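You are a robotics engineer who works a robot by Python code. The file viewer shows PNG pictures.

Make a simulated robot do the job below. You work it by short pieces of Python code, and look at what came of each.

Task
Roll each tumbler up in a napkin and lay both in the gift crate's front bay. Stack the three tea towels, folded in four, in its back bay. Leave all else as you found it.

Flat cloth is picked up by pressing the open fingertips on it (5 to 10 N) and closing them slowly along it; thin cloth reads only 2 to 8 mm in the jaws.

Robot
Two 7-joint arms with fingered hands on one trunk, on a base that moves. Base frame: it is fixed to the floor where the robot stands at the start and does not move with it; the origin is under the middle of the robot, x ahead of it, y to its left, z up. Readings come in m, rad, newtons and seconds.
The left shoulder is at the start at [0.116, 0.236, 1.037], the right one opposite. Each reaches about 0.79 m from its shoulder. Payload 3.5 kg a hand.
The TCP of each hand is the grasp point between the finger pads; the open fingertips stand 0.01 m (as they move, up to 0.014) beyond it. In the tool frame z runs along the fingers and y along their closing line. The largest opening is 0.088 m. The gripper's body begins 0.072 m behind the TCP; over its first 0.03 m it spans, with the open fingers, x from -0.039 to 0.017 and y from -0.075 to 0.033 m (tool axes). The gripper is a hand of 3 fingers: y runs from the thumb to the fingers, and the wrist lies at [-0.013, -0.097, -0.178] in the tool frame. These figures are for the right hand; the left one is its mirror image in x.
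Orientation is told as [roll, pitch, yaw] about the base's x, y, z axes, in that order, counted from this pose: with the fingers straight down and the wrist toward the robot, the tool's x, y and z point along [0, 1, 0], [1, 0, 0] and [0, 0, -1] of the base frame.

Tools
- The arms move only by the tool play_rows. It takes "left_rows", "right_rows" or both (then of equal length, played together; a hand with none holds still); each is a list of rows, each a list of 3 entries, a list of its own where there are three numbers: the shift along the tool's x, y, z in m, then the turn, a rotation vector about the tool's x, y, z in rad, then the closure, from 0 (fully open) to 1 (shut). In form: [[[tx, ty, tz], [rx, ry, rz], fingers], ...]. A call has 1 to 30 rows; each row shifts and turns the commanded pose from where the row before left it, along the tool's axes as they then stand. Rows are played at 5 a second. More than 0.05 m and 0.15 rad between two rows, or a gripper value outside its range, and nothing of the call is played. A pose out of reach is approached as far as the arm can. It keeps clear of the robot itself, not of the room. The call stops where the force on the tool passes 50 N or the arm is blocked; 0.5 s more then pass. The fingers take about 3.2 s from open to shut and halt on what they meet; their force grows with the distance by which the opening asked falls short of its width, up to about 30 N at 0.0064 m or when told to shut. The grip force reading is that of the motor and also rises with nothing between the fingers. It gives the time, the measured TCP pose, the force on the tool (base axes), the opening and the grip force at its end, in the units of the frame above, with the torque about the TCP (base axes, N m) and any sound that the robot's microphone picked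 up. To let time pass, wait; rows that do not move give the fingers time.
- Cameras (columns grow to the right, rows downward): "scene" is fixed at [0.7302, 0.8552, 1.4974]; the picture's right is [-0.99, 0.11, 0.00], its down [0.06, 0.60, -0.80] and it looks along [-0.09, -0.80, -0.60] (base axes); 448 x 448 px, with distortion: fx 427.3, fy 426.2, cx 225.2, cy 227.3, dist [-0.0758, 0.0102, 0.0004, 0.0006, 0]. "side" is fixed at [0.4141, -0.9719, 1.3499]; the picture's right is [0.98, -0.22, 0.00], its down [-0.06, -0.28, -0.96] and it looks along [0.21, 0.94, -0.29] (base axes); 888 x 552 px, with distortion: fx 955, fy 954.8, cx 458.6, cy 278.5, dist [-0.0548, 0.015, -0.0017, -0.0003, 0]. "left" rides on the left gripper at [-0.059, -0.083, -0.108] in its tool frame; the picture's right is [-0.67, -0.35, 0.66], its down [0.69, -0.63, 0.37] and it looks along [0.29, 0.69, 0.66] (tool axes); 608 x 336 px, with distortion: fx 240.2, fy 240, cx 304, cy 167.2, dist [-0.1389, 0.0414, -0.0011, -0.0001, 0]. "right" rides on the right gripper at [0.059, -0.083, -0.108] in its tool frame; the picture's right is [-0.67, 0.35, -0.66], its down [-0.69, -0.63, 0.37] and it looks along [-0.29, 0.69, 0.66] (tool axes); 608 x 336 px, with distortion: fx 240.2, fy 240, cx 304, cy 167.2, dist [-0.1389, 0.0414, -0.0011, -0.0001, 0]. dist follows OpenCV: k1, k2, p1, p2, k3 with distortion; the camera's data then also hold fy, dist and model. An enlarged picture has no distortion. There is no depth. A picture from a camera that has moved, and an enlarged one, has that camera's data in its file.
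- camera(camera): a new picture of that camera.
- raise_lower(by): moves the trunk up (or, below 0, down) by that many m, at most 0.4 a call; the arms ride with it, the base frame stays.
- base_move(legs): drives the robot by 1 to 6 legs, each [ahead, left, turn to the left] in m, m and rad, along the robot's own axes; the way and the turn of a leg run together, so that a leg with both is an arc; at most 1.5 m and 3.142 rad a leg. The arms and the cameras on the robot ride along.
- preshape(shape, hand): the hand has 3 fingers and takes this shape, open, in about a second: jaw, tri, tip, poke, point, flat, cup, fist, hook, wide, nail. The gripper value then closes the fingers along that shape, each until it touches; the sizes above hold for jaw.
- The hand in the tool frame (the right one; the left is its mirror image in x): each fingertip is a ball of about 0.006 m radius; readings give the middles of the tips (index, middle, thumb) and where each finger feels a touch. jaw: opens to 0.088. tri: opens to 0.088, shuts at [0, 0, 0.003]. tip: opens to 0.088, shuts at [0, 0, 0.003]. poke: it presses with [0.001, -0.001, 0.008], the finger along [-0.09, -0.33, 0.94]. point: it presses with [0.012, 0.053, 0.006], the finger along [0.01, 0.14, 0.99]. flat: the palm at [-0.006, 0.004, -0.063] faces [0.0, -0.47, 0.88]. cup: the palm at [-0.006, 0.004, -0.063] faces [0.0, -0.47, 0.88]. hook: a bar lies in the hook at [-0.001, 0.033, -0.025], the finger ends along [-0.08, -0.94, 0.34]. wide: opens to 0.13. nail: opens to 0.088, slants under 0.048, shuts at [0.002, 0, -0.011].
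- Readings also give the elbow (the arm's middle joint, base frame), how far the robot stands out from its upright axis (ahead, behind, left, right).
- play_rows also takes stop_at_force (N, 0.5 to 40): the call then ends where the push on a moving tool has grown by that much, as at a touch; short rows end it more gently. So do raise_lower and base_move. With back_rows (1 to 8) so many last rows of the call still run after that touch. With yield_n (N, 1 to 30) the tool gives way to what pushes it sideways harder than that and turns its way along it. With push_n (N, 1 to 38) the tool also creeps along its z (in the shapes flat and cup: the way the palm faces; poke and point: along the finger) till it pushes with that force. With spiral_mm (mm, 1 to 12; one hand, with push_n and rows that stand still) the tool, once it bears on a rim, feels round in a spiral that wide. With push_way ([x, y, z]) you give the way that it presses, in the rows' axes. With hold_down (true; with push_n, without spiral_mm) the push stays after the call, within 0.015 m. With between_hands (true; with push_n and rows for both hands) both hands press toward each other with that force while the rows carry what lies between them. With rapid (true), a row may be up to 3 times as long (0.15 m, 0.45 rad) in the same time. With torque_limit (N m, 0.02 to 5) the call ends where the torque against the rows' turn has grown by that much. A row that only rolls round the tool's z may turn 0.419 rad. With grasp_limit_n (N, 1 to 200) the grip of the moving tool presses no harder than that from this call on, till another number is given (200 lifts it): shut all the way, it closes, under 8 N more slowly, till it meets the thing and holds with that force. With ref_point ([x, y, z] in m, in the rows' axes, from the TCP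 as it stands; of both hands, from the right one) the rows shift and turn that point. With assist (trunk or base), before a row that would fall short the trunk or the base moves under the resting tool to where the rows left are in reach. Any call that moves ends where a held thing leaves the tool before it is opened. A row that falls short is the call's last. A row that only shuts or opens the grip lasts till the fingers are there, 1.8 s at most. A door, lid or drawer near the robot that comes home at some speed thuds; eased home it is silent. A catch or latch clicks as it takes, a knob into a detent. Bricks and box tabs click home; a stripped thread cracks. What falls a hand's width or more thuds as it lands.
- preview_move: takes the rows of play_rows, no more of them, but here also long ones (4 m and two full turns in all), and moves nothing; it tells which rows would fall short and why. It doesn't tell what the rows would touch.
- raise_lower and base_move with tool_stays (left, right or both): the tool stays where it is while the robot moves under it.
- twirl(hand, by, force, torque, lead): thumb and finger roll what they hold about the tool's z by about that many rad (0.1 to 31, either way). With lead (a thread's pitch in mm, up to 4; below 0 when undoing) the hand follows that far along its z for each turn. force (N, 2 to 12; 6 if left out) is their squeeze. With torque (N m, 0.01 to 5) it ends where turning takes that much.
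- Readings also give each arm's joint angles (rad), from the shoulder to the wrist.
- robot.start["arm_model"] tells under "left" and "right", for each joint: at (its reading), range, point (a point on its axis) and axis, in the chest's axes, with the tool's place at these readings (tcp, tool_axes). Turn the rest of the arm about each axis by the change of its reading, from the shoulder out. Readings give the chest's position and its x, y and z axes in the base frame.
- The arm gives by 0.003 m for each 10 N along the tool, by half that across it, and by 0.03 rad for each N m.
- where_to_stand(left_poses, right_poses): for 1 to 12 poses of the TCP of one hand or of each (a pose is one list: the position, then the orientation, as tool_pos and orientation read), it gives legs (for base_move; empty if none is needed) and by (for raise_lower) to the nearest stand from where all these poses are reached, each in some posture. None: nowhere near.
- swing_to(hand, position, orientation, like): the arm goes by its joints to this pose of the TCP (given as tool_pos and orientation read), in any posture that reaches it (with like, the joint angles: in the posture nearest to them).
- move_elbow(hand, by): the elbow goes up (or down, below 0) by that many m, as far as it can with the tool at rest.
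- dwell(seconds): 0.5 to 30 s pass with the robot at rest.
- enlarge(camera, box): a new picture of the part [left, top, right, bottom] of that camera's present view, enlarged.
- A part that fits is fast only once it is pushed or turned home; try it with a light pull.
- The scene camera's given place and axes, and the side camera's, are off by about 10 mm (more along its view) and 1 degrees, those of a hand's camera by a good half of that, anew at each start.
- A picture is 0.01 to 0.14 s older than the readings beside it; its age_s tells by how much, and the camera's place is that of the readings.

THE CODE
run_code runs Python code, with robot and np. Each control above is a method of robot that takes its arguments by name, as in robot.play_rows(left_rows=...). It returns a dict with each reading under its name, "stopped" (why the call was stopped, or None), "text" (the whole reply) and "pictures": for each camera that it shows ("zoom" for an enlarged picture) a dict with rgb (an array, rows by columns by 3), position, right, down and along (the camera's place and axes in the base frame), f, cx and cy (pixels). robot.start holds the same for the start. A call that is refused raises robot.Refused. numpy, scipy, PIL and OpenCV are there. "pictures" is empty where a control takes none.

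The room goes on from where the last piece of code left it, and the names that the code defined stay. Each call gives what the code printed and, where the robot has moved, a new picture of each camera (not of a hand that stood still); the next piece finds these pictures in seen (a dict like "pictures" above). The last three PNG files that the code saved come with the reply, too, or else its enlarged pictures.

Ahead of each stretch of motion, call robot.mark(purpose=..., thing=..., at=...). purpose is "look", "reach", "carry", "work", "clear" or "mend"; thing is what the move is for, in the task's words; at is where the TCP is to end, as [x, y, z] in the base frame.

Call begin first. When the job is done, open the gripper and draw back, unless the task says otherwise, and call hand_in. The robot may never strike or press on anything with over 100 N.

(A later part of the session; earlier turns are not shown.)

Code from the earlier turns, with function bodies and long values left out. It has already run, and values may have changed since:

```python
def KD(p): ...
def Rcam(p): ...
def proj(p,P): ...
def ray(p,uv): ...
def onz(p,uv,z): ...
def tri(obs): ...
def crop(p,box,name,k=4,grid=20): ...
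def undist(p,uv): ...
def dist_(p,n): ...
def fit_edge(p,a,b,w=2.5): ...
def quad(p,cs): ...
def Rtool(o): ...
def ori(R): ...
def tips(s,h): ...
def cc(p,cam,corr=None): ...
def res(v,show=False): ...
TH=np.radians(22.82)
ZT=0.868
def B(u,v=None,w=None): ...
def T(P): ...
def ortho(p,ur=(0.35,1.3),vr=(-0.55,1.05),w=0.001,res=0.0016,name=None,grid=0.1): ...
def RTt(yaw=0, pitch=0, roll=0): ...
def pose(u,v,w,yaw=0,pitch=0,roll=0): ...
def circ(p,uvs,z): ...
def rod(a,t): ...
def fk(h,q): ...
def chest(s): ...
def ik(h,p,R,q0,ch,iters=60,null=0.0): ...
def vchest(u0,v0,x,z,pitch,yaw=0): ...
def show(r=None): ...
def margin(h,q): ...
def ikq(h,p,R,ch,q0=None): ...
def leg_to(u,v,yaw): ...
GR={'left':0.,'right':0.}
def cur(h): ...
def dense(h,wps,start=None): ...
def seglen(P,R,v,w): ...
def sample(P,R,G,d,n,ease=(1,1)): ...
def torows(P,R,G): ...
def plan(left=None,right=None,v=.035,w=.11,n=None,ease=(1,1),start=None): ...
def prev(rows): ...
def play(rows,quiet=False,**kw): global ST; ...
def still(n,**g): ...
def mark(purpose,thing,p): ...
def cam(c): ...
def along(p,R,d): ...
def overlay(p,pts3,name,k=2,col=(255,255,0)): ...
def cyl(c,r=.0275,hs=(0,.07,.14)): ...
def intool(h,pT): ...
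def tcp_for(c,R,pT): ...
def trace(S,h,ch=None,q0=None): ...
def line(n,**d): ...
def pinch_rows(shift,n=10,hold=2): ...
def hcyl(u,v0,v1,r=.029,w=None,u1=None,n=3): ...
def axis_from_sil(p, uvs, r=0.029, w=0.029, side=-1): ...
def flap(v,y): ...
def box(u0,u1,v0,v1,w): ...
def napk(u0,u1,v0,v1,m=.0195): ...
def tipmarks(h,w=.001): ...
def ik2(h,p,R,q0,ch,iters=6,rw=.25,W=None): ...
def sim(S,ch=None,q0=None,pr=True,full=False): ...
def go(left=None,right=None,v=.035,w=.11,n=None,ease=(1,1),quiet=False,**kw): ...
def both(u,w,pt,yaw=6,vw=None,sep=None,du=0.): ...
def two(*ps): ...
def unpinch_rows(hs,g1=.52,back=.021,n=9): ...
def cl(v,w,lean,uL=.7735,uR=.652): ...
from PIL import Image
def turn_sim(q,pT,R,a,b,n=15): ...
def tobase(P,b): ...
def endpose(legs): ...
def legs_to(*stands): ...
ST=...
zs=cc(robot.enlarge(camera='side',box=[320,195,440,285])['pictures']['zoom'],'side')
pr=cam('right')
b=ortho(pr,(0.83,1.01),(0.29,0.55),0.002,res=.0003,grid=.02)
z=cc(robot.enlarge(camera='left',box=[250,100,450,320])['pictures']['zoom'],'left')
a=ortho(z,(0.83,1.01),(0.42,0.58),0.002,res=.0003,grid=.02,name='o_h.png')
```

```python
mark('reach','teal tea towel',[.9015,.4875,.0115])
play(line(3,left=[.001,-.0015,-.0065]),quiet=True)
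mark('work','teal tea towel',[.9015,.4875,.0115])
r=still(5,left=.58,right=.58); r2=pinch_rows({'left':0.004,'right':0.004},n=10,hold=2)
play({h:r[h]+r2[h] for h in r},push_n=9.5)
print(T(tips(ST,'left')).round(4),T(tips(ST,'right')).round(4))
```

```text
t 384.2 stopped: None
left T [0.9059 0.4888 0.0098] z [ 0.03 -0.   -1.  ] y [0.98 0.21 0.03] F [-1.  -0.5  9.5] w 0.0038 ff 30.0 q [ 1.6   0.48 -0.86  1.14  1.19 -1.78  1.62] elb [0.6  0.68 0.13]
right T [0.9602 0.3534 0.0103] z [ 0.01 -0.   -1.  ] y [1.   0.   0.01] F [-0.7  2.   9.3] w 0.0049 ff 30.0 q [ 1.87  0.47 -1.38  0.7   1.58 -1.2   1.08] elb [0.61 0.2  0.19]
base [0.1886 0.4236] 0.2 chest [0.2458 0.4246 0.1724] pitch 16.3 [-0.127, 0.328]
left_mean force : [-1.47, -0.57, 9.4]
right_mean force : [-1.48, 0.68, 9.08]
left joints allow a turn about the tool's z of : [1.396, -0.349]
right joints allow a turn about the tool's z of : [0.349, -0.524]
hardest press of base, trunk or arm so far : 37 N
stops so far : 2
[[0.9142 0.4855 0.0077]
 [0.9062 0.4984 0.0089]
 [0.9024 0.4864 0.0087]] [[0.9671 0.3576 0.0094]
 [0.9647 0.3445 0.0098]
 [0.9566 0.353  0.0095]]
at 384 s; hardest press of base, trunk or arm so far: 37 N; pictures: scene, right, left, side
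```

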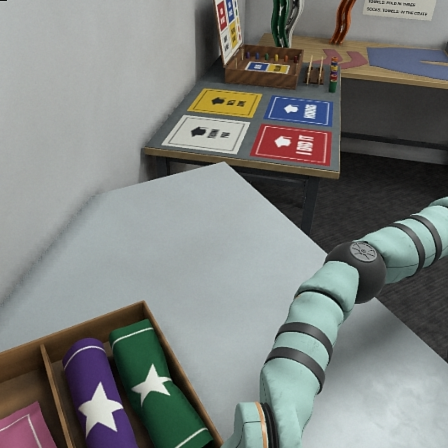

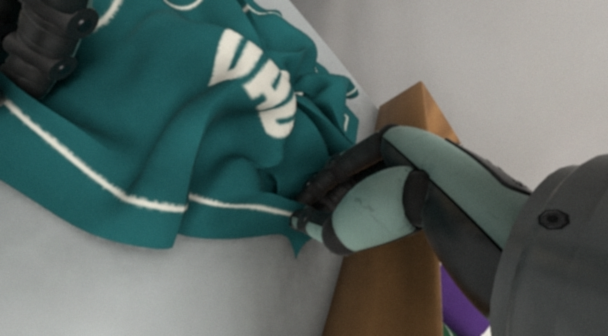

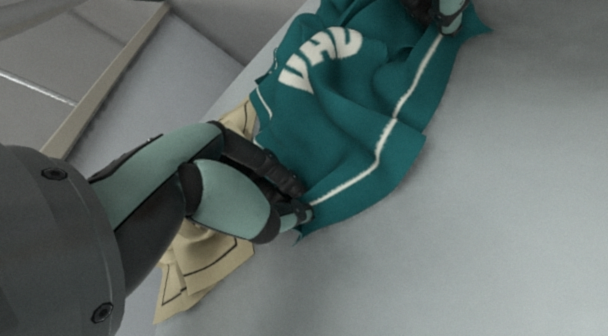

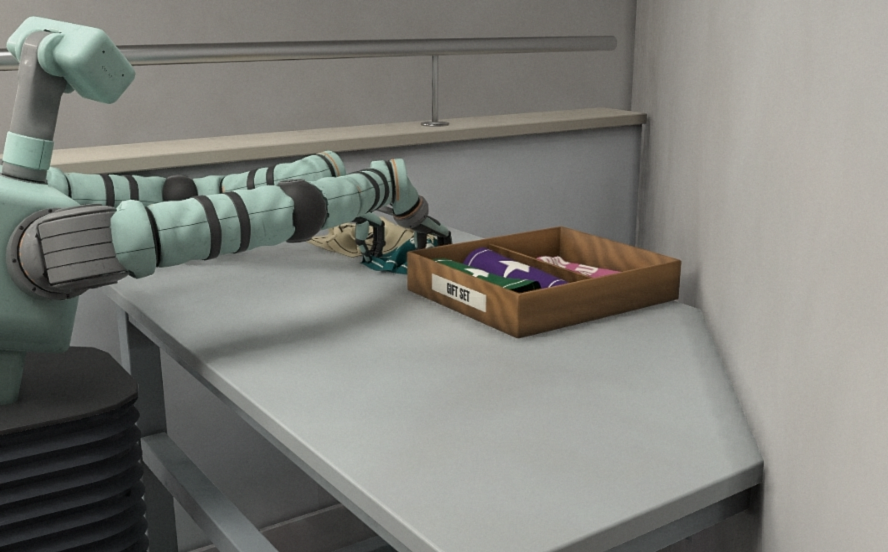

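```python
def G(p,g=1.): return (p[0],p[1],g)
a=[(([.902,.508,.04],RTt(7,2)),([.952,.353,.04],RTt(1,2))),both(.875,.11,5,2,.45,.195,-.012),both(.75,.25,10,6,.44,.204),both(.605,.385,15,6,.425,.208)]
L,Rr=two(*a)
rows,S=plan(left=L,right=Rr,v=.032); sim(S)
r=robot.preview_move(left_rows=rows['left'],right_rows=rows['right']); print(r['text'][:100])
mark('carry','teal tea towel',[.605,.425,.385])
if sim.ok and 'every row' in r['text']: play(rows)
zs=cc(robot.enlarge(camera='side',box=[150,60,450,360])['pictures']['zoom'],'side')
Image.fromarray(zs['rgb']).save('a_s.png')
```

```text
left ok n 19 err 0.000 margin 0.34 min|j6| 1.79 low elbow [0.6  0.68 0.13] q [ 2.46  1.14 -0.89  1.89  2.52 -2.42  2.14]
right ok n 19 err 0.000 margin 0.21 min|j6| 1.21 low elbow [0.61 0.2  0.19] q [ 2.76  1.24 -1.3   1.9   2.41 -2.02  1.87]
every row is in reach
left fingertips at the last pose, as now bent (base frame): [[0.364, 0.719, 1.
STOPPED stopped in row 8 (left hand): the arm was blocked; the commanded pose is now the measured one
t 387.1 stopped: stopped in row 8 (left hand): the arm was blocked; the commanded pose is now the measured one
left T [0.8462 0.5462 0.1323] z [ 0.11  0.   -0.99] y [ 0.99 -0.05  0.1 ] F [-3.1  0.1  2. ] w 0.0017 ff 29.5 q [ 1.61  0.82 -0.7   1.62  1.53 -1.98  1.52] elb [0.59 0.78 0.17]
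right T [0.8604 0.3498 0.1333] z [ 0.11  0.01 -0.99] y [0.99 0.04 0.11] F [ 0.6 -0.6  0.8] w 0.0041 ff 30.0 q [ 2.06  0.88 -1.38  1.5   1.65 -1.49  1.55] elb [0.58 0.09 0.28]
base [0.1886 0.4236] 0.2 chest [0.2501 0.4245 0.1719] pitch 16.6 [-0.126, 0.328]
left joints allow a turn about the tool's z of : [1.92, -1.571]
right joints allow a turn about the tool's z of : [1.571, -1.745]
the left forearm leant on something, up to 15 N : 
hardest press of base, trunk or arm so far : 37 N
stops so far : 3
stopped in row 8 (left hand) : the arm was blocked; the commanded pose is now the measured one
at 387 s; hardest press of base, trunk or arm so far: 37 N; pictures: scene, right, left, side, a_s.png
```

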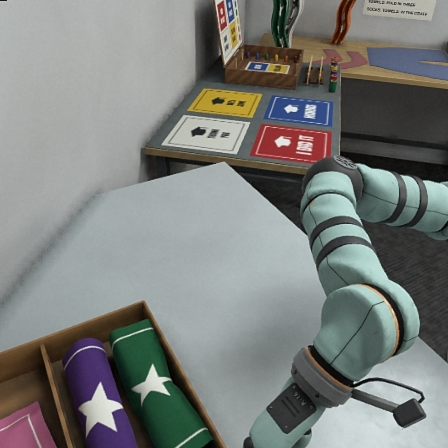

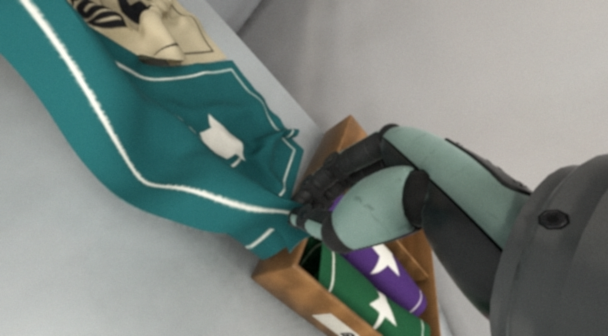

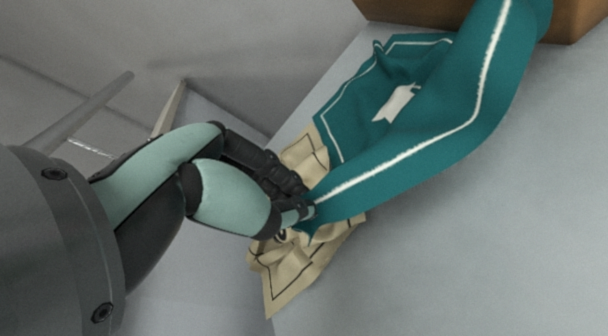

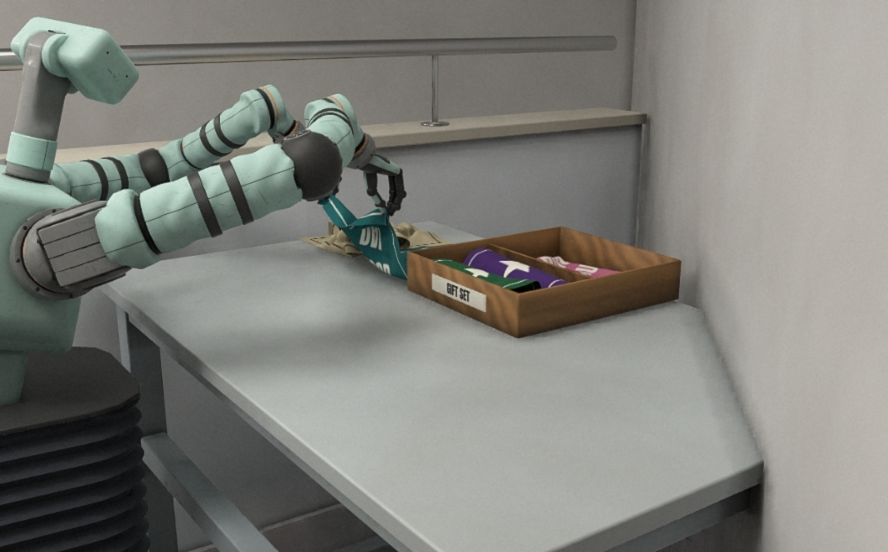

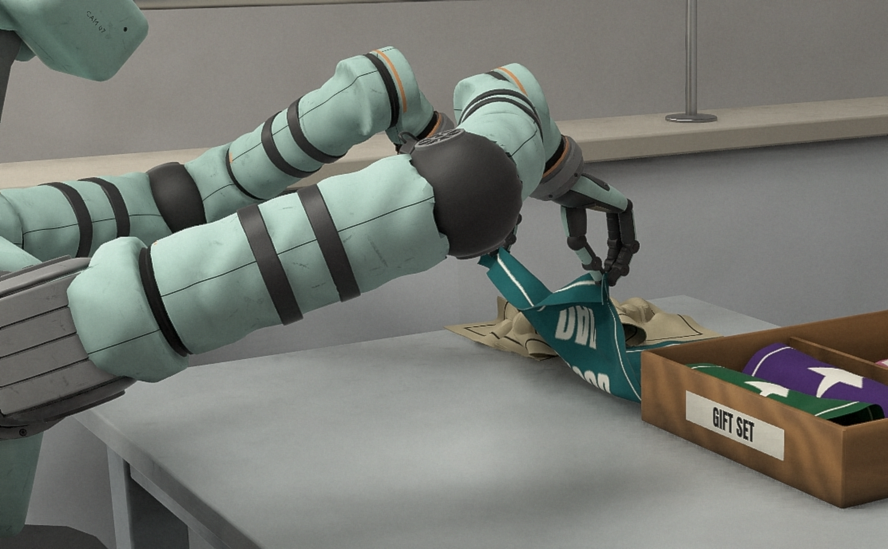

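```python
pl=cam('left'); pd=cam('side'); pr=cam('right')
z=cc(robot.enlarge(camera='left',box=[0,40,240,200])['pictures']['zoom'],'left')
Image.fromarray(z['rgb']).resize((z['rgb'].shape[1]*2,z['rgb'].shape[0]*2)).save('a_l.png')
zs=cc(robot.enlarge(camera='side',box=[400,20,680,190])['pictures']['zoom'],'side')
Image.fromarray(zs['rgb']).save('a_s.png')
print(z['rgb'].shape,zs['rgb'].shape)
```

```text
(333, 608, 3) (549, 888, 3)
at 392 s; hardest press of base, trunk or arm so far: 37 N; pictures: a_l.png, a_s.png
```

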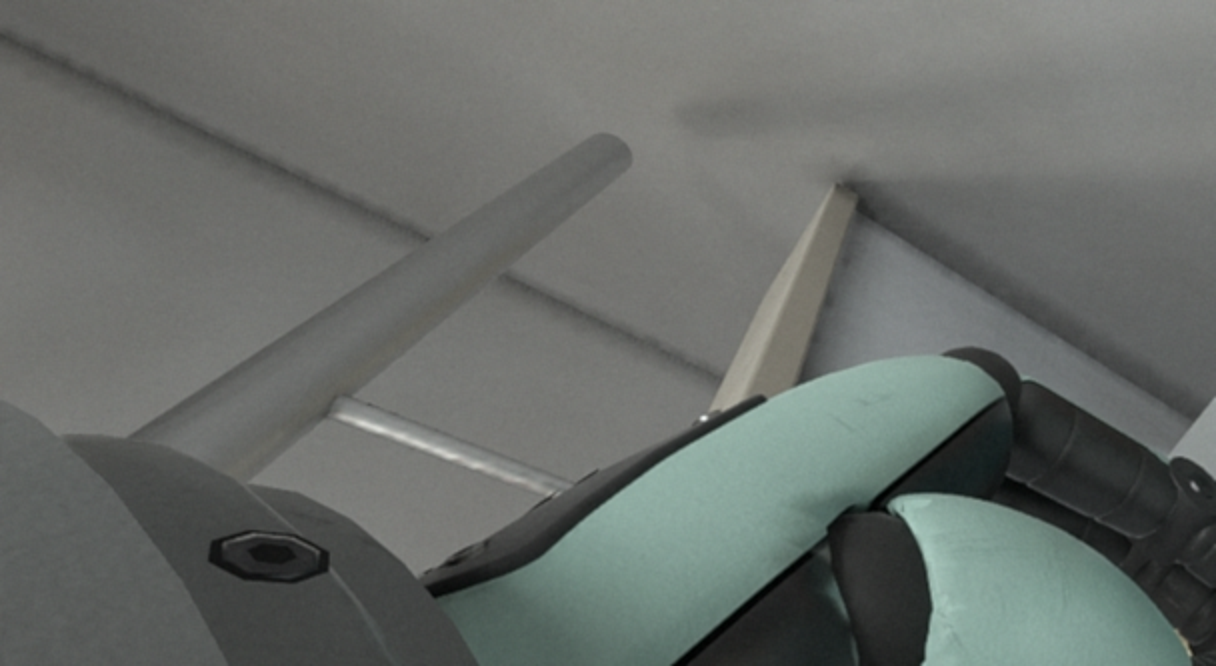

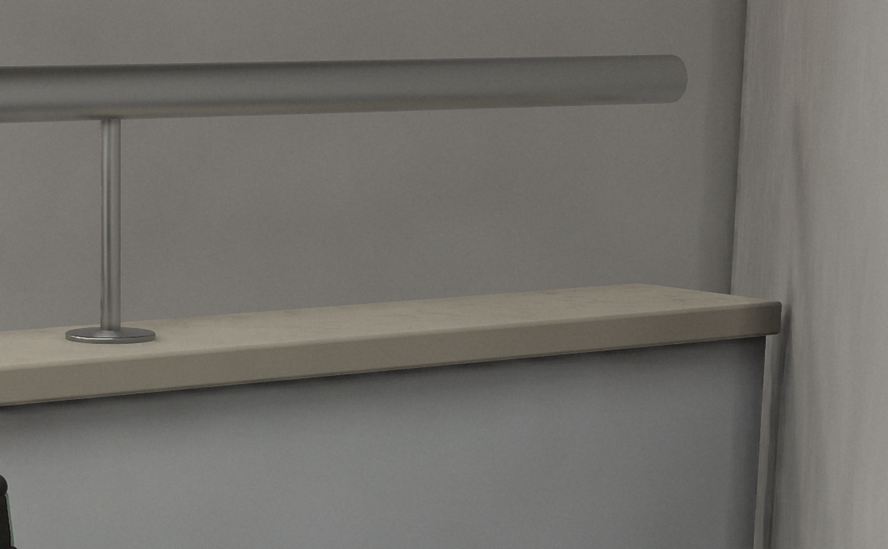

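```python
for n,a,b in [('cap top corner',(780,301),(840,184)),('cap bottom',(780,332),(858,194)),('rail end',(680,79),(615,148)),('post top',(110,120),(337,406))]:
    X,e=tri([(zs,np.array(a,float)),(z,np.array(b)/2.)]); print(n,T(X).round(3),np.round(e,1))
for w in (.16,.18,.2,.22):
    print(w,[T(onz(pd,np.array(uv,float),ZT+w)).round(3)[0,:2].tolist() for uv in [(646,114),(450,129),(300,141)]],'far',T(onz(zs,np.array((648,284.)),ZT+w)).round(3))
```

```text
cap top corner [2.014 0.838 0.185] [5.6 2.4]
cap bottom [2.013 0.836 0.161] [2.4 1. ]
rail end [1.965 0.928 0.377] [3.  1.6]
post top [1.359 0.934 0.359] [1.2 1.1]
0.16 [[2.198, 1.015], [1.478, 1.039], [1.042, 1.051]] far [[2.218 1.217 0.16 ]]
0.18 [[2.064, 0.889], [1.388, 0.911], [0.979, 0.922]] far [[2.083 1.078 0.18 ]]
0.2 [[1.93, 0.762], [1.298, 0.782], [0.916, 0.793]] far [[1.948 0.938 0.2  ]]
0.22 [[1.796, 0.635], [1.208, 0.654], [0.852, 0.664]] far [[1.812 0.799 0.22 ]]
at 392 s; hardest press of base, trunk or arm so far: 37 N; pictures: none, as the robot has not moved
```

```python
def wallgap(J):
    # J: joint points (base); returns smallest gap of the left arm to cap / wall / rail
    Pj=T(np.array(J)); g=9
    segs=[(Pj[1],Pj[3],.078,.066),(Pj[3],Pj[5],.068,.052)]
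    for a,b,ra,rb in segs:
        for t in np.linspace(0,1,7):
            p=a*(1-t)+b*t; r=ra*(1-t)+rb*t
            d1=np.hypot(max(.84-p[1],0),max(p[2]-.187,.16-p[2],0))
            d2=np.hypot(max(.86-p[1],0),max(p[2]-.16,0))
            d3=np.hypot(.935-p[1],p[2]-.38)-.02
            g=min(g,min(d1,d2,d3)-r)
    return g
def sim(S,ch=None,q0=None,pr=True,full=False):
    out={};ok=True
    for h,(P,R,G_) in S.items():
        q=np.array((q0 or {}).get(h,ST[h+'_joint angles'])); c=ch or chest(ST); E=[];M=[];EL=[];Q=[];WG=[]
        for p,r in zip(P,R):
            q,e,J=ik2(h,p,r,q,c,iters=8); E.append(e);M.append(margin(h,q));EL.append(T(J[3]));Q.append(q);WG.append(wallgap(J))
            if full: print('  ',T(p).round(3),q.round(2),round(e,3),T(J[3]).round(2),round(WG[-1],3))
        EL=np.array(EL);Q=np.array(Q);out[h]=q
        low=EL[np.argmin(EL[:,2])]
        bad=((EL[:,2]<.10)&(EL[:,0]>.36)).any() or max(E)>.004 or min(WG)<.012
        ok&=not bad
        if pr or bad: print(h,'BAD' if bad else 'ok','n',len(P)-1,'err %.3f'%max(E),'margin %.2f'%min(M),'min|j6| %.2f'%np.abs(Q[:,5]).min(),'low elbow',low.round(2),'wall %.3f'%min(WG),'q',q.round(2))
    sim.ok=ok
    return out
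def stay_sim(b,a=None,qs=None,n=12,hs=('left','right'),poses=None):
    if a is None:
        x,y,hd=ST['robot x, y, heading']; p=T(np.array([x,y,0])).ravel(); a=(p[0],p[1],np.degrees(hd-TH))
    out={}
    for h in hs:
        q=np.array((qs or {}).get(h,ST[h+'_joint angles'])); p,R=(poses or {}).get(h,cur(h)); wg=[];em=0
        for t in np.linspace(0,1,n+1):
            x=np.array(a)*(1-t)+np.array(b)*t; ch=vchest(x[0],x[1],.058,1.04,16.4,x[2])
            q,e,J=ik2(h,p,R,q,ch,iters=10); wg.append(wallgap(J)); em=max(em,e)
        print(h,'q',q.round(2),'err %.3f'%em,'elb',T(J[3]).round(2),'wall first/min/last',np.round([wg[0],min(wg),wg[-1]],3)); out[h]=q
    return out,ch
for v0 in (.32,.28):
    qs,ch=stay_sim((.1886,v0,0))
    L,Rr=two(both(.75,.25,10,6,.43,.204),both(.605,.385,15,6,v0+.04,.208))
    rows,S=plan(left=L,right=Rr,v=.032); sim(S,ch=ch,q0=qs)
```

```text
left q [ 1.46  1.03 -0.56  1.65  1.57 -1.87  1.28] err 0.000 elb [0.55 0.73 0.16] wall first/min/last [-0.001 -0.001  0.037]
right q [ 2.13  0.57 -1.4   1.23  1.66 -1.53  1.61] err 0.000 elb [0.59 0.09 0.28] wall first/min/last [0.471 0.471 0.471]
left ok n 14 err 0.000 margin 0.32 min|j6| 1.87 low elbow [0.55 0.73 0.16] wall 0.019 q [ 2.42  1.26 -0.84  1.93  2.54 -2.4   2.05]
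right ok n 14 err 0.000 margin 0.19 min|j6| 1.53 low elbow [0.59 0.09 0.28] wall 0.471 q [ 2.77  1.12 -1.3   1.85  2.4  -2.03  1.94]
left q [ 1.4   1.1  -0.5   1.63  1.59 -1.82  1.17] err 0.000 elb [0.53 0.71 0.16] wall first/min/last [-0.001 -0.001  0.058]
right q [ 2.15  0.43 -1.4   1.08  1.66 -1.53  1.6 ] err 0.000 elb [0.59 0.09 0.27] wall first/min/last [0.471 0.471 0.471]
left ok n 14 err 0.000 margin 0.32 min|j6| 1.82 low elbow [0.53 0.71 0.16] wall 0.036 q [ 2.42  1.26 -0.85  1.93  2.54 -2.4   2.05]
right ok n 14 err 0.000 margin 0.21 min|j6| 1.53 low elbow [0.59 0.09 0.27] wall 0.471 q [ 2.76  1.12 -1.29  1.85  2.4  -2.04  1.95]
at 392 s; hardest press of base, trunk or arm so far: 37 N; pictures: none, as the robot has not moved
```

```python
mark('mend','teal tea towel',[.853,.45,.133])
ST=robot.base_move(legs=legs_to((.1886,.28,0)),tool_stays='both'); show()
if not ST['stopped']:
    L,Rr=two(both(.75,.25,10,6,.425,.204),both(.605,.385,15,6,.31,.208))
    rows,S=plan(left=L,right=Rr,v=.032); sim(S)
    mark('carry','teal tea towel',[.605,.31,.385])
    if sim.ok: play(rows)
zs=cc(robot.enlarge(camera='side',box=[150,60,450,360])['pictures']['zoom'],'side')
Image.fromarray(zs['rgb']).save('a_s.png')
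```

```text
t 395.5 stopped: None
left T [0.8441 0.5468 0.1332] z [ 0.11  0.   -0.99] y [ 0.99 -0.06  0.11] F [-1.3 -0.5 -0.1] w 0.0017 ff 30.6 q [ 1.4   1.12 -0.51  1.65  1.6  -1.82  1.18] elb [0.53 0.72 0.16]
right T [0.8596 0.3508 0.1339] z [ 0.11  0.   -0.99] y [0.99 0.05 0.11] F [-0.2 -0.5  1.4] w 0.0041 ff 29.6 q [ 2.15  0.44 -1.39  1.1   1.64 -1.54  1.61] elb [0.59 0.09 0.28]
base [0.1912 0.2821] -0.0 chest [0.2483 0.2815 0.1721] pitch 16.5 [-0.127, 0.328]
the left forearm leant on something, up to 9 N : 
hardest press of base, trunk or arm so far : 37 N
stops so far : 3
left ok n 15 err 0.000 margin 0.32 min|j6| 1.82 low elbow [0.53 0.72 0.16] wall 0.036 q [ 2.45  1.23 -0.87  1.92  2.54 -2.4   2.08]
right ok n 15 err 0.000 margin 0.22 min|j6| 1.55 low elbow [0.59 0.09 0.27] wall 0.469 q [ 2.75  1.15 -1.26  1.87  2.41 -2.06  1.95]
t 399.7 stopped: None
left T [0.6045 0.4119 0.386 ] z [ 0.25 -0.03 -0.97] y [ 0.96 -0.1   0.26] F [-0.4  0.4  0.8] w 0.0017 ff 29.9 q [ 2.46  1.23 -0.9   1.92  2.52 -2.37  2.05] elb [0.47 0.68 0.38]
right T [0.6045 0.2052 0.3846] z [ 0.26  0.03 -0.97] y [0.96 0.1  0.26] F [-0.2 -0.3  1.6] w 0.0041 ff 29.8 q [ 2.75  1.15 -1.27  1.86  2.4  -2.05  1.94] elb [ 0.44 -0.09  0.42]
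base [0.1912 0.2822] -0.0 chest [0.2466 0.2806 0.1724] pitch 16.4 [-0.127, 0.328]
left joints allow a turn about the tool's z of : [1.396, -0.698]
right joints allow a turn about the tool's z of : [0.698, -1.571]
hardest press of base, trunk or arm so far : 37 N
stops so far : 3
at 400 s; hardest press of base, trunk or arm so far: 37 N; pictures: scene, right, left, side, a_s.png
```

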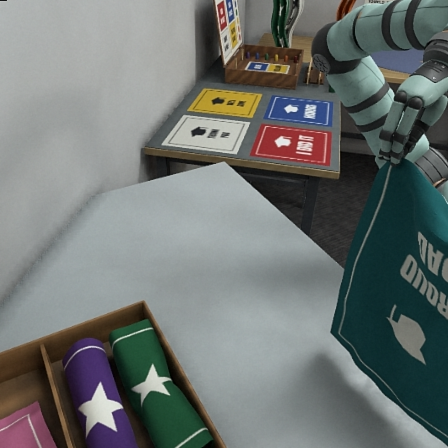

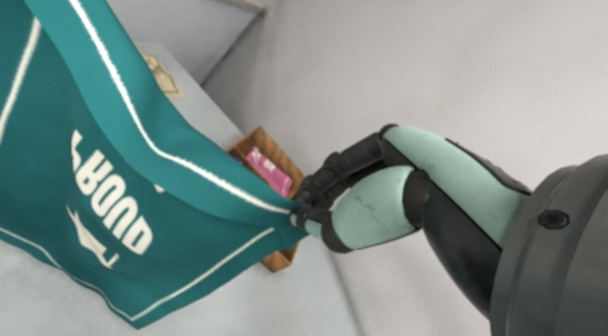

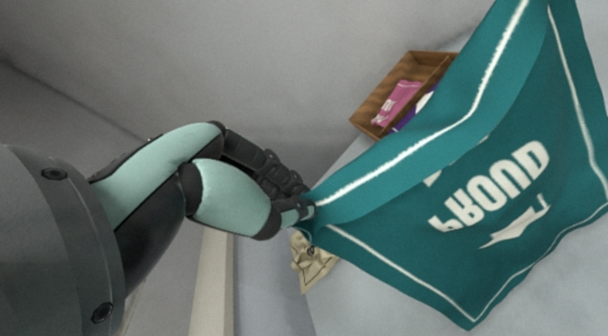

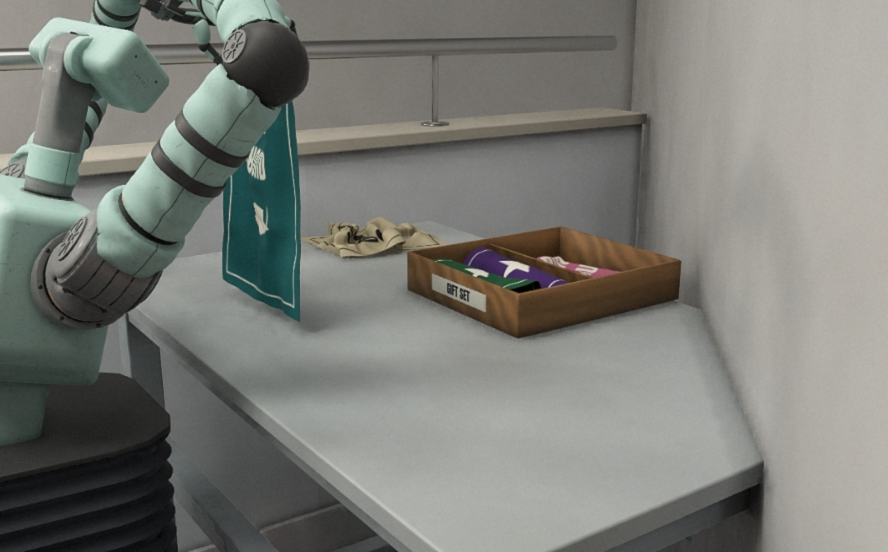

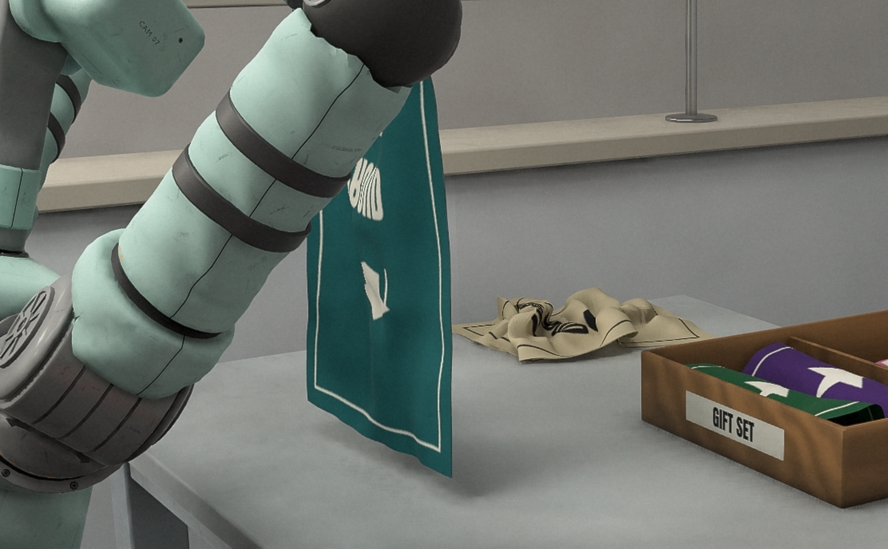

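```python
mark('carry','teal tea towel',[.605,.125,.385])
ST=robot.base_move(legs=legs_to((.191,.10,0))); show()
zs=cc(robot.enlarge(camera='side',box=[200,200,400,380])['pictures']['zoom'],'side')
Image.fromarray(zs['rgb']).save('a_s.png')
zc=cc(robot.enlarge(camera='scene',box=[240,230,448,438])['pictures']['zoom'],'scene')
Image.fromarray(zc['rgb']).resize((896,896)).save('a_zoom.png')
```

```text
t 402.1 stopped: None
left T [0.6034 0.2271 0.3864] z [ 0.26 -0.02 -0.97] y [ 0.96 -0.1   0.26] F [-0.3  0.9  0.4] w 0.0017 ff 30.1 q [ 2.48  1.23 -0.91  1.92  2.53 -2.38  2.06] elb [0.47 0.5  0.38]
right T [0.6041 0.0204 0.3846] z [ 0.26  0.03 -0.97] y [0.96 0.1  0.26] F [ 0.5 -0.2 -0.4] w 0.0041 ff 30.3 q [ 2.75  1.15 -1.27  1.87  2.4  -2.05  1.94] elb [ 0.44 -0.27  0.42]
base [0.1914 0.0983] -0.1 chest [0.2461 0.0957 0.1725] pitch 16.4 [-0.127, 0.328]
hardest press of base, trunk or arm so far : 37 N
stops so far : 3
at 403 s; hardest press of base, trunk or arm so far: 37 N; pictures: scene, right, left, side, a_s.png, a_zoom.png
```

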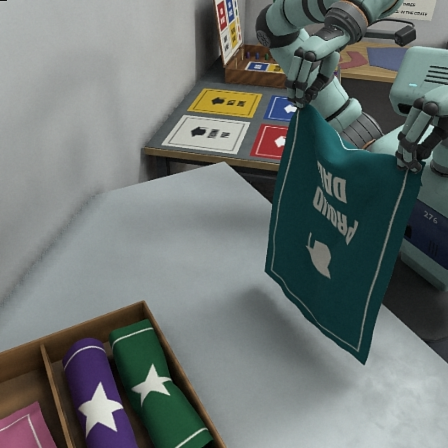

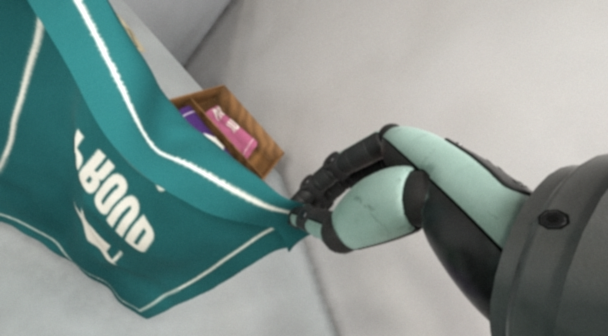

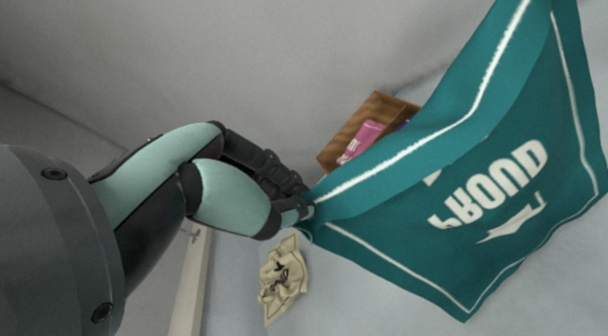

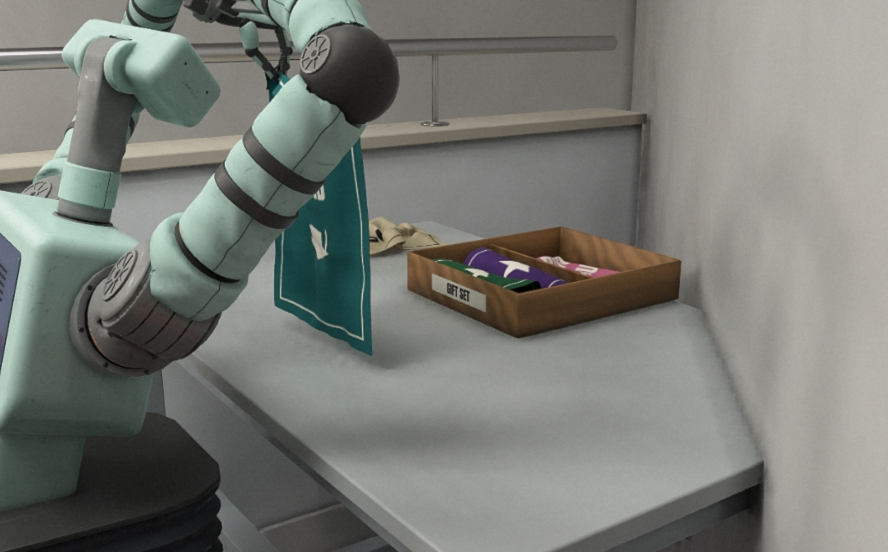

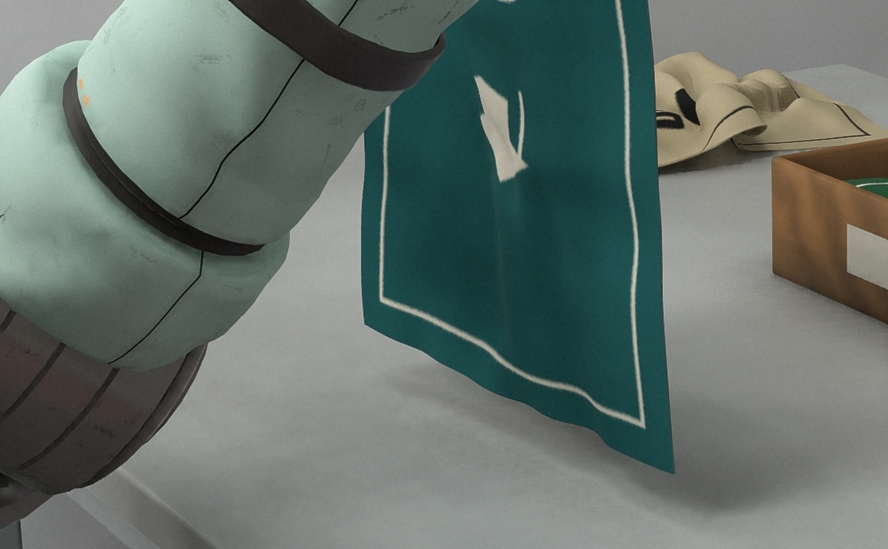

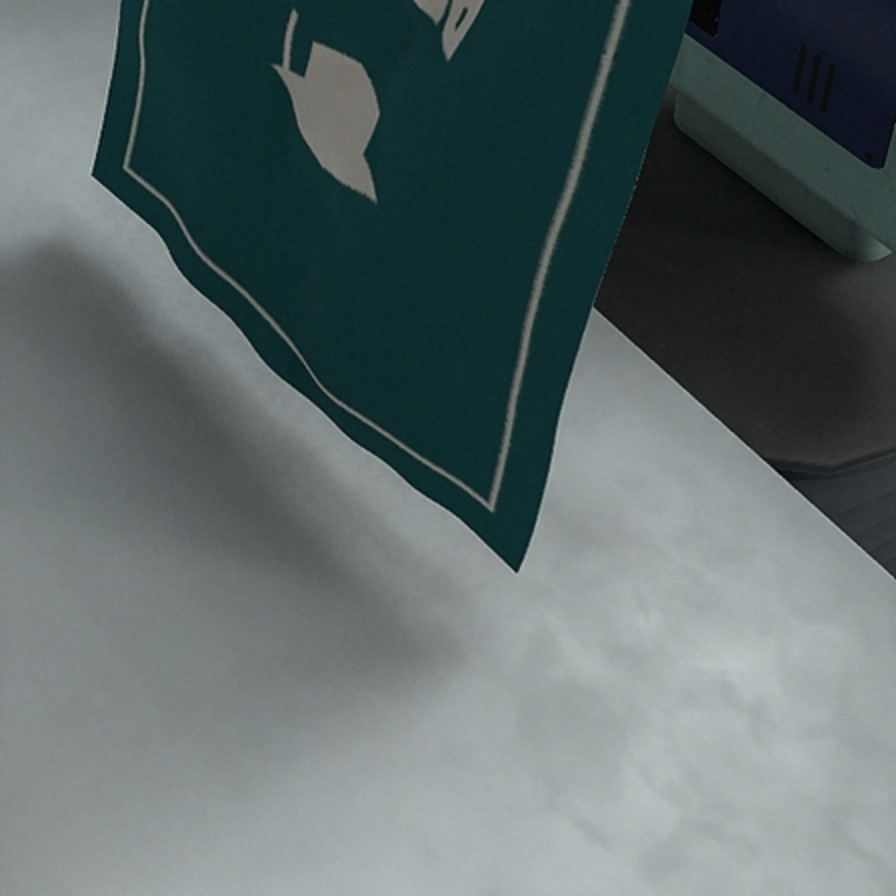

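```python
Cs=[]
for n,a,b in [('left',(364,324),(517,572)),('right',(675,474),(92,175))]:
    X,e=tri([(zs,np.array(a,float)),(zc,np.array(b)/2.)]); print(n,T(X).round(4),np.round(e,1)); Cs.append(X)
print(np.linalg.norm(Cs[0]-Cs[1]))
zc2=cc(robot.enlarge(camera='scene',box=[270,60,448,238])['pictures']['zoom'],'scene')
Image.fromarray(zc2['rgb']).resize((896,896)).save('a_zoom.png')
```

```text
left [0.5995 0.2594 0.029 ] [3. 2.]
right [ 0.6238 -0.006   0.0257] [1.2 0.6]
0.26647875061842186
at 406 s; hardest press of base, trunk or arm so far: 37 N; pictures: a_zoom.png
```

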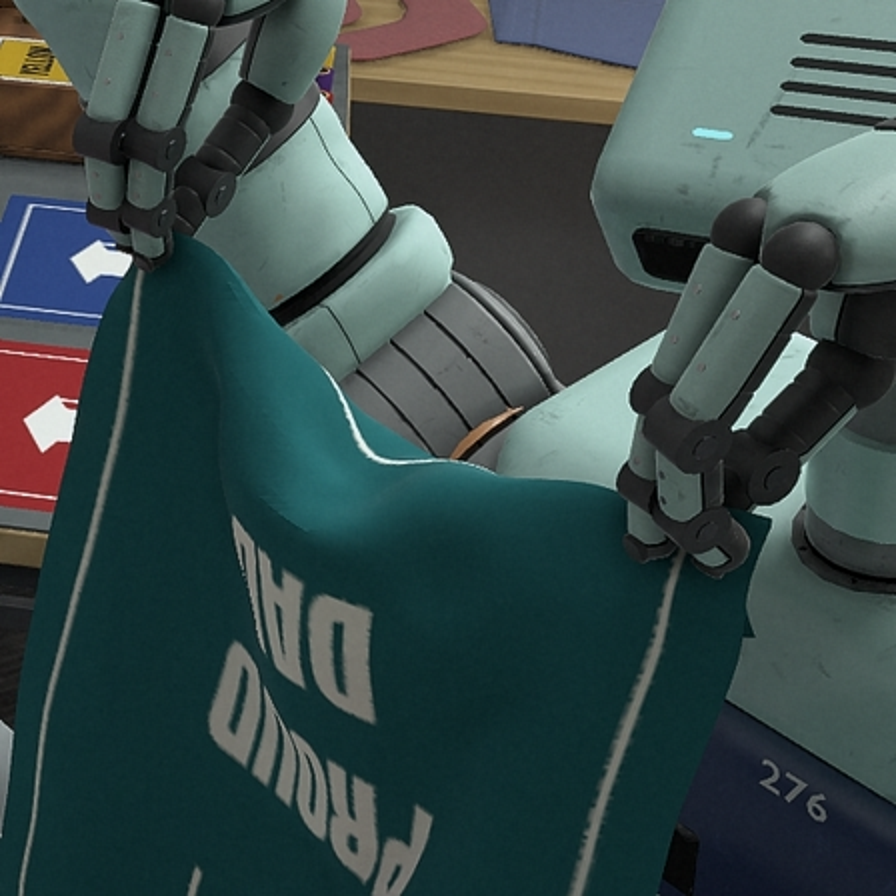

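```python
VW=.1245; SEP=.218
L,Rr=two(both(.612,.364,15,6,sep=.216,du=.003),both(.642,.343,14,6,du=.004),both(.705,.287,11,5,du=.003),both(.832,.165,4,4))
rows,S=plan(left=L,right=Rr,v=.024); sim(S)
mark('work','teal tea towel',[.832,VW,.165])
if sim.ok: play(rows)
ps=cam('scene'); ortho(ps,(0.55,0.9),(-0.08,0.32),0.002,res=.0005,grid=.05,name='o_scene.png')
zs=cc(robot.enlarge(camera='side',box=[240,170,500,380])['pictures']['zoom'],'side')
Image.fromarray(zs['rgb']).save('a_s.png')
```

```text
left ok n 16 err 0.000 margin 0.33 min|j6| 1.98 low elbow [0.58 0.46 0.2 ] wall 0.290 q [ 1.7   0.91 -0.75  1.6   1.69 -1.98  1.5 ]
right ok n 16 err 0.000 margin 0.22 min|j6| 1.61 low elbow [ 0.57 -0.24  0.29] wall 0.808 q [ 2.08  0.92 -1.31  1.54  1.77 -1.61  1.53]
t 410.6 stopped: None
left T [0.8324 0.2358 0.1644] z [ 0.07 -0.01 -1.  ] y [ 0.99 -0.07  0.07] F [-2.8 -0.3  2.8] w 0.0017 ff 30.0 q [ 1.71  0.92 -0.77  1.61  1.69 -1.97  1.5 ] elb [0.58 0.47 0.2 ]
right T [0.8328 0.0173 0.1654] z [ 0.07 -0.   -1.  ] y [0.99 0.07 0.07] F [-1.1  0.2  0.9] w 0.0041 ff 30.1 q [ 2.08  0.92 -1.3   1.54  1.77 -1.61  1.53] elb [ 0.57 -0.24  0.29]
base [0.1914 0.0986] -0.1 chest [0.248  0.0975 0.1719] pitch 16.5 [-0.127, 0.328]
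left joints allow a turn about the tool's z of : [1.92, -1.571]
right joints allow a turn about the tool's z of : [1.571, -1.745]
hardest press of base, trunk or arm so far : 37 N
stops so far : 3
at 411 s; hardest press of base, trunk or arm so far: 37 N; pictures: scene, right, left, side, o_scene.png, a_s.png
```

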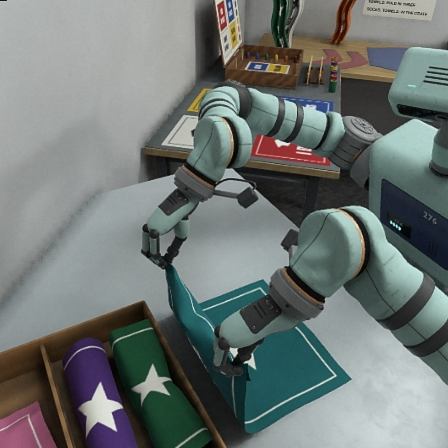

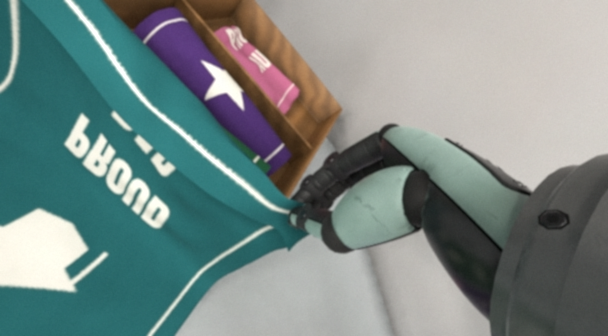

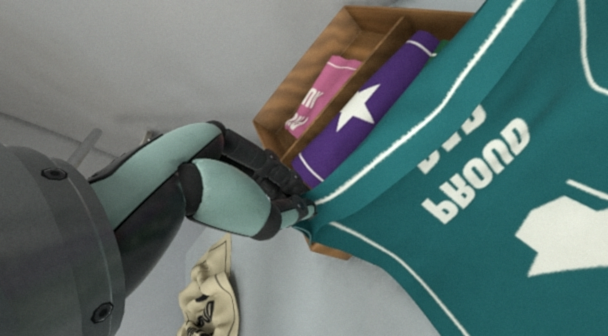

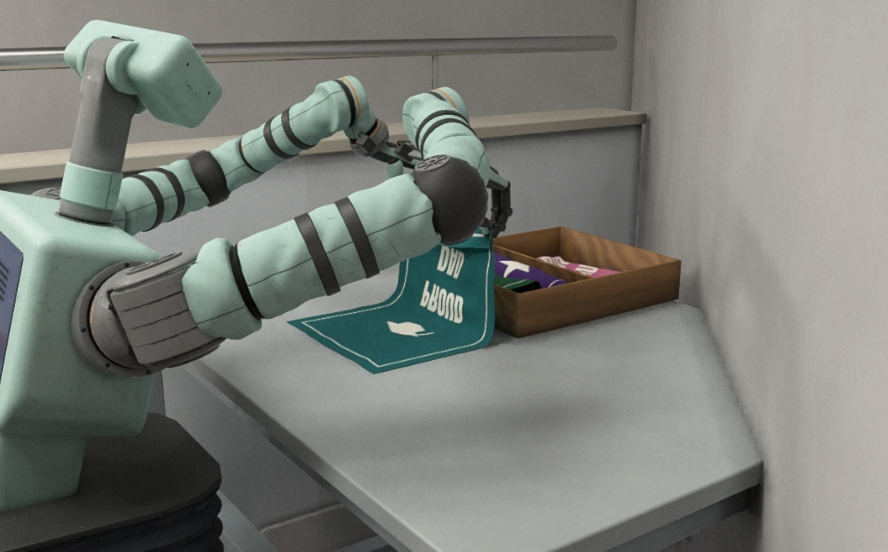

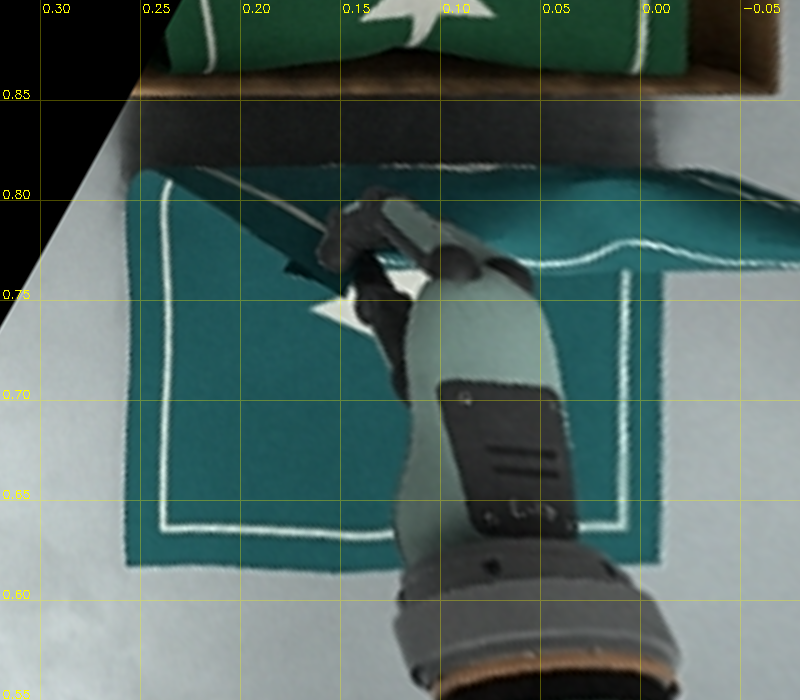

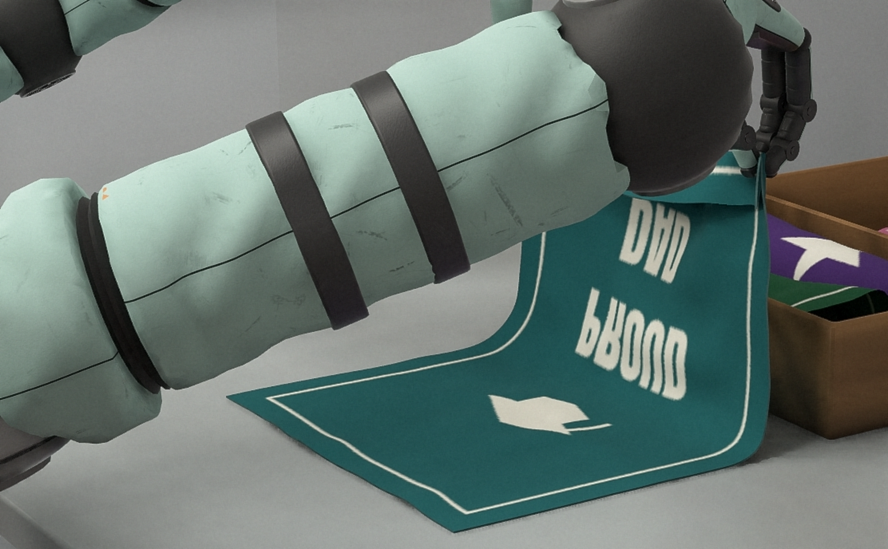

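```python
VW=.1232; SEP=.222
L,Rr=two(both(.802,.148,-2,4,sep=.22),both(.742,.088,-15,3),both(.692,.040,-27,2),both(.672,.023,-30,2))
rows,S=plan(left=L,right=Rr,v=.022,w=.09); sim(S)
mark('work','teal tea towel',[.672,VW,.023])
if sim.ok: play(rows)
ps=cam('scene'); ortho(ps,(0.55,0.9),(-0.08,0.32),0.004,res=.0005,grid=.05,name='o_scene.png')
zs=cc(robot.enlarge(camera='side',box=[260,250,500,390])['pictures']['zoom'],'side')
Image.fromarray(zs['rgb']).save('a_s.png')
```

```text
left ok n 12 err 0.000 margin 0.58 min|j6| 1.97 low elbow [0.56 0.5  0.18] wall 0.269 q [ 1.6   1.05 -1.    1.93  2.23 -2.08  1.89]
right ok n 12 err 0.000 margin 0.64 min|j6| 1.62 low elbow [ 0.57 -0.27  0.26] wall 0.791 q [ 1.97  0.98 -1.45  1.87  2.2  -1.7   1.79]
t 413.5 stopped: None
left T [0.6711 0.2333 0.0231] z [-0.5   0.02 -0.87] y [ 0.86 -0.03 -0.5 ] F [ 0.3 -0.5  1.3] w 0.0017 ff 29.5 q [ 1.58  1.04 -1.    1.94  2.22 -2.09  1.91] elb [0.55 0.5  0.18]
right T [0.672  0.0136 0.0223] z [-0.5  -0.01 -0.87] y [ 0.87  0.03 -0.5 ] F [2.  0.9 0.1] w 0.0035 ff 30.0 q [ 1.96  0.98 -1.46  1.88  2.18 -1.68  1.8 ] elb [ 0.57 -0.27  0.26]
base [0.1914 0.0986] -0.1 chest [0.2471 0.0975 0.173 ] pitch 16.4 [-0.127, 0.328]
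left joints allow a turn about the tool's z of : [1.571, -1.222]
right joints allow a turn about the tool's z of : [1.047, -1.745]
hardest press of base, trunk or arm so far : 37 N
stops so far : 3
at 414 s; hardest press of base, trunk or arm so far: 37 N; pictures: scene, right, left, side, o_scene.png, a_s.png
```

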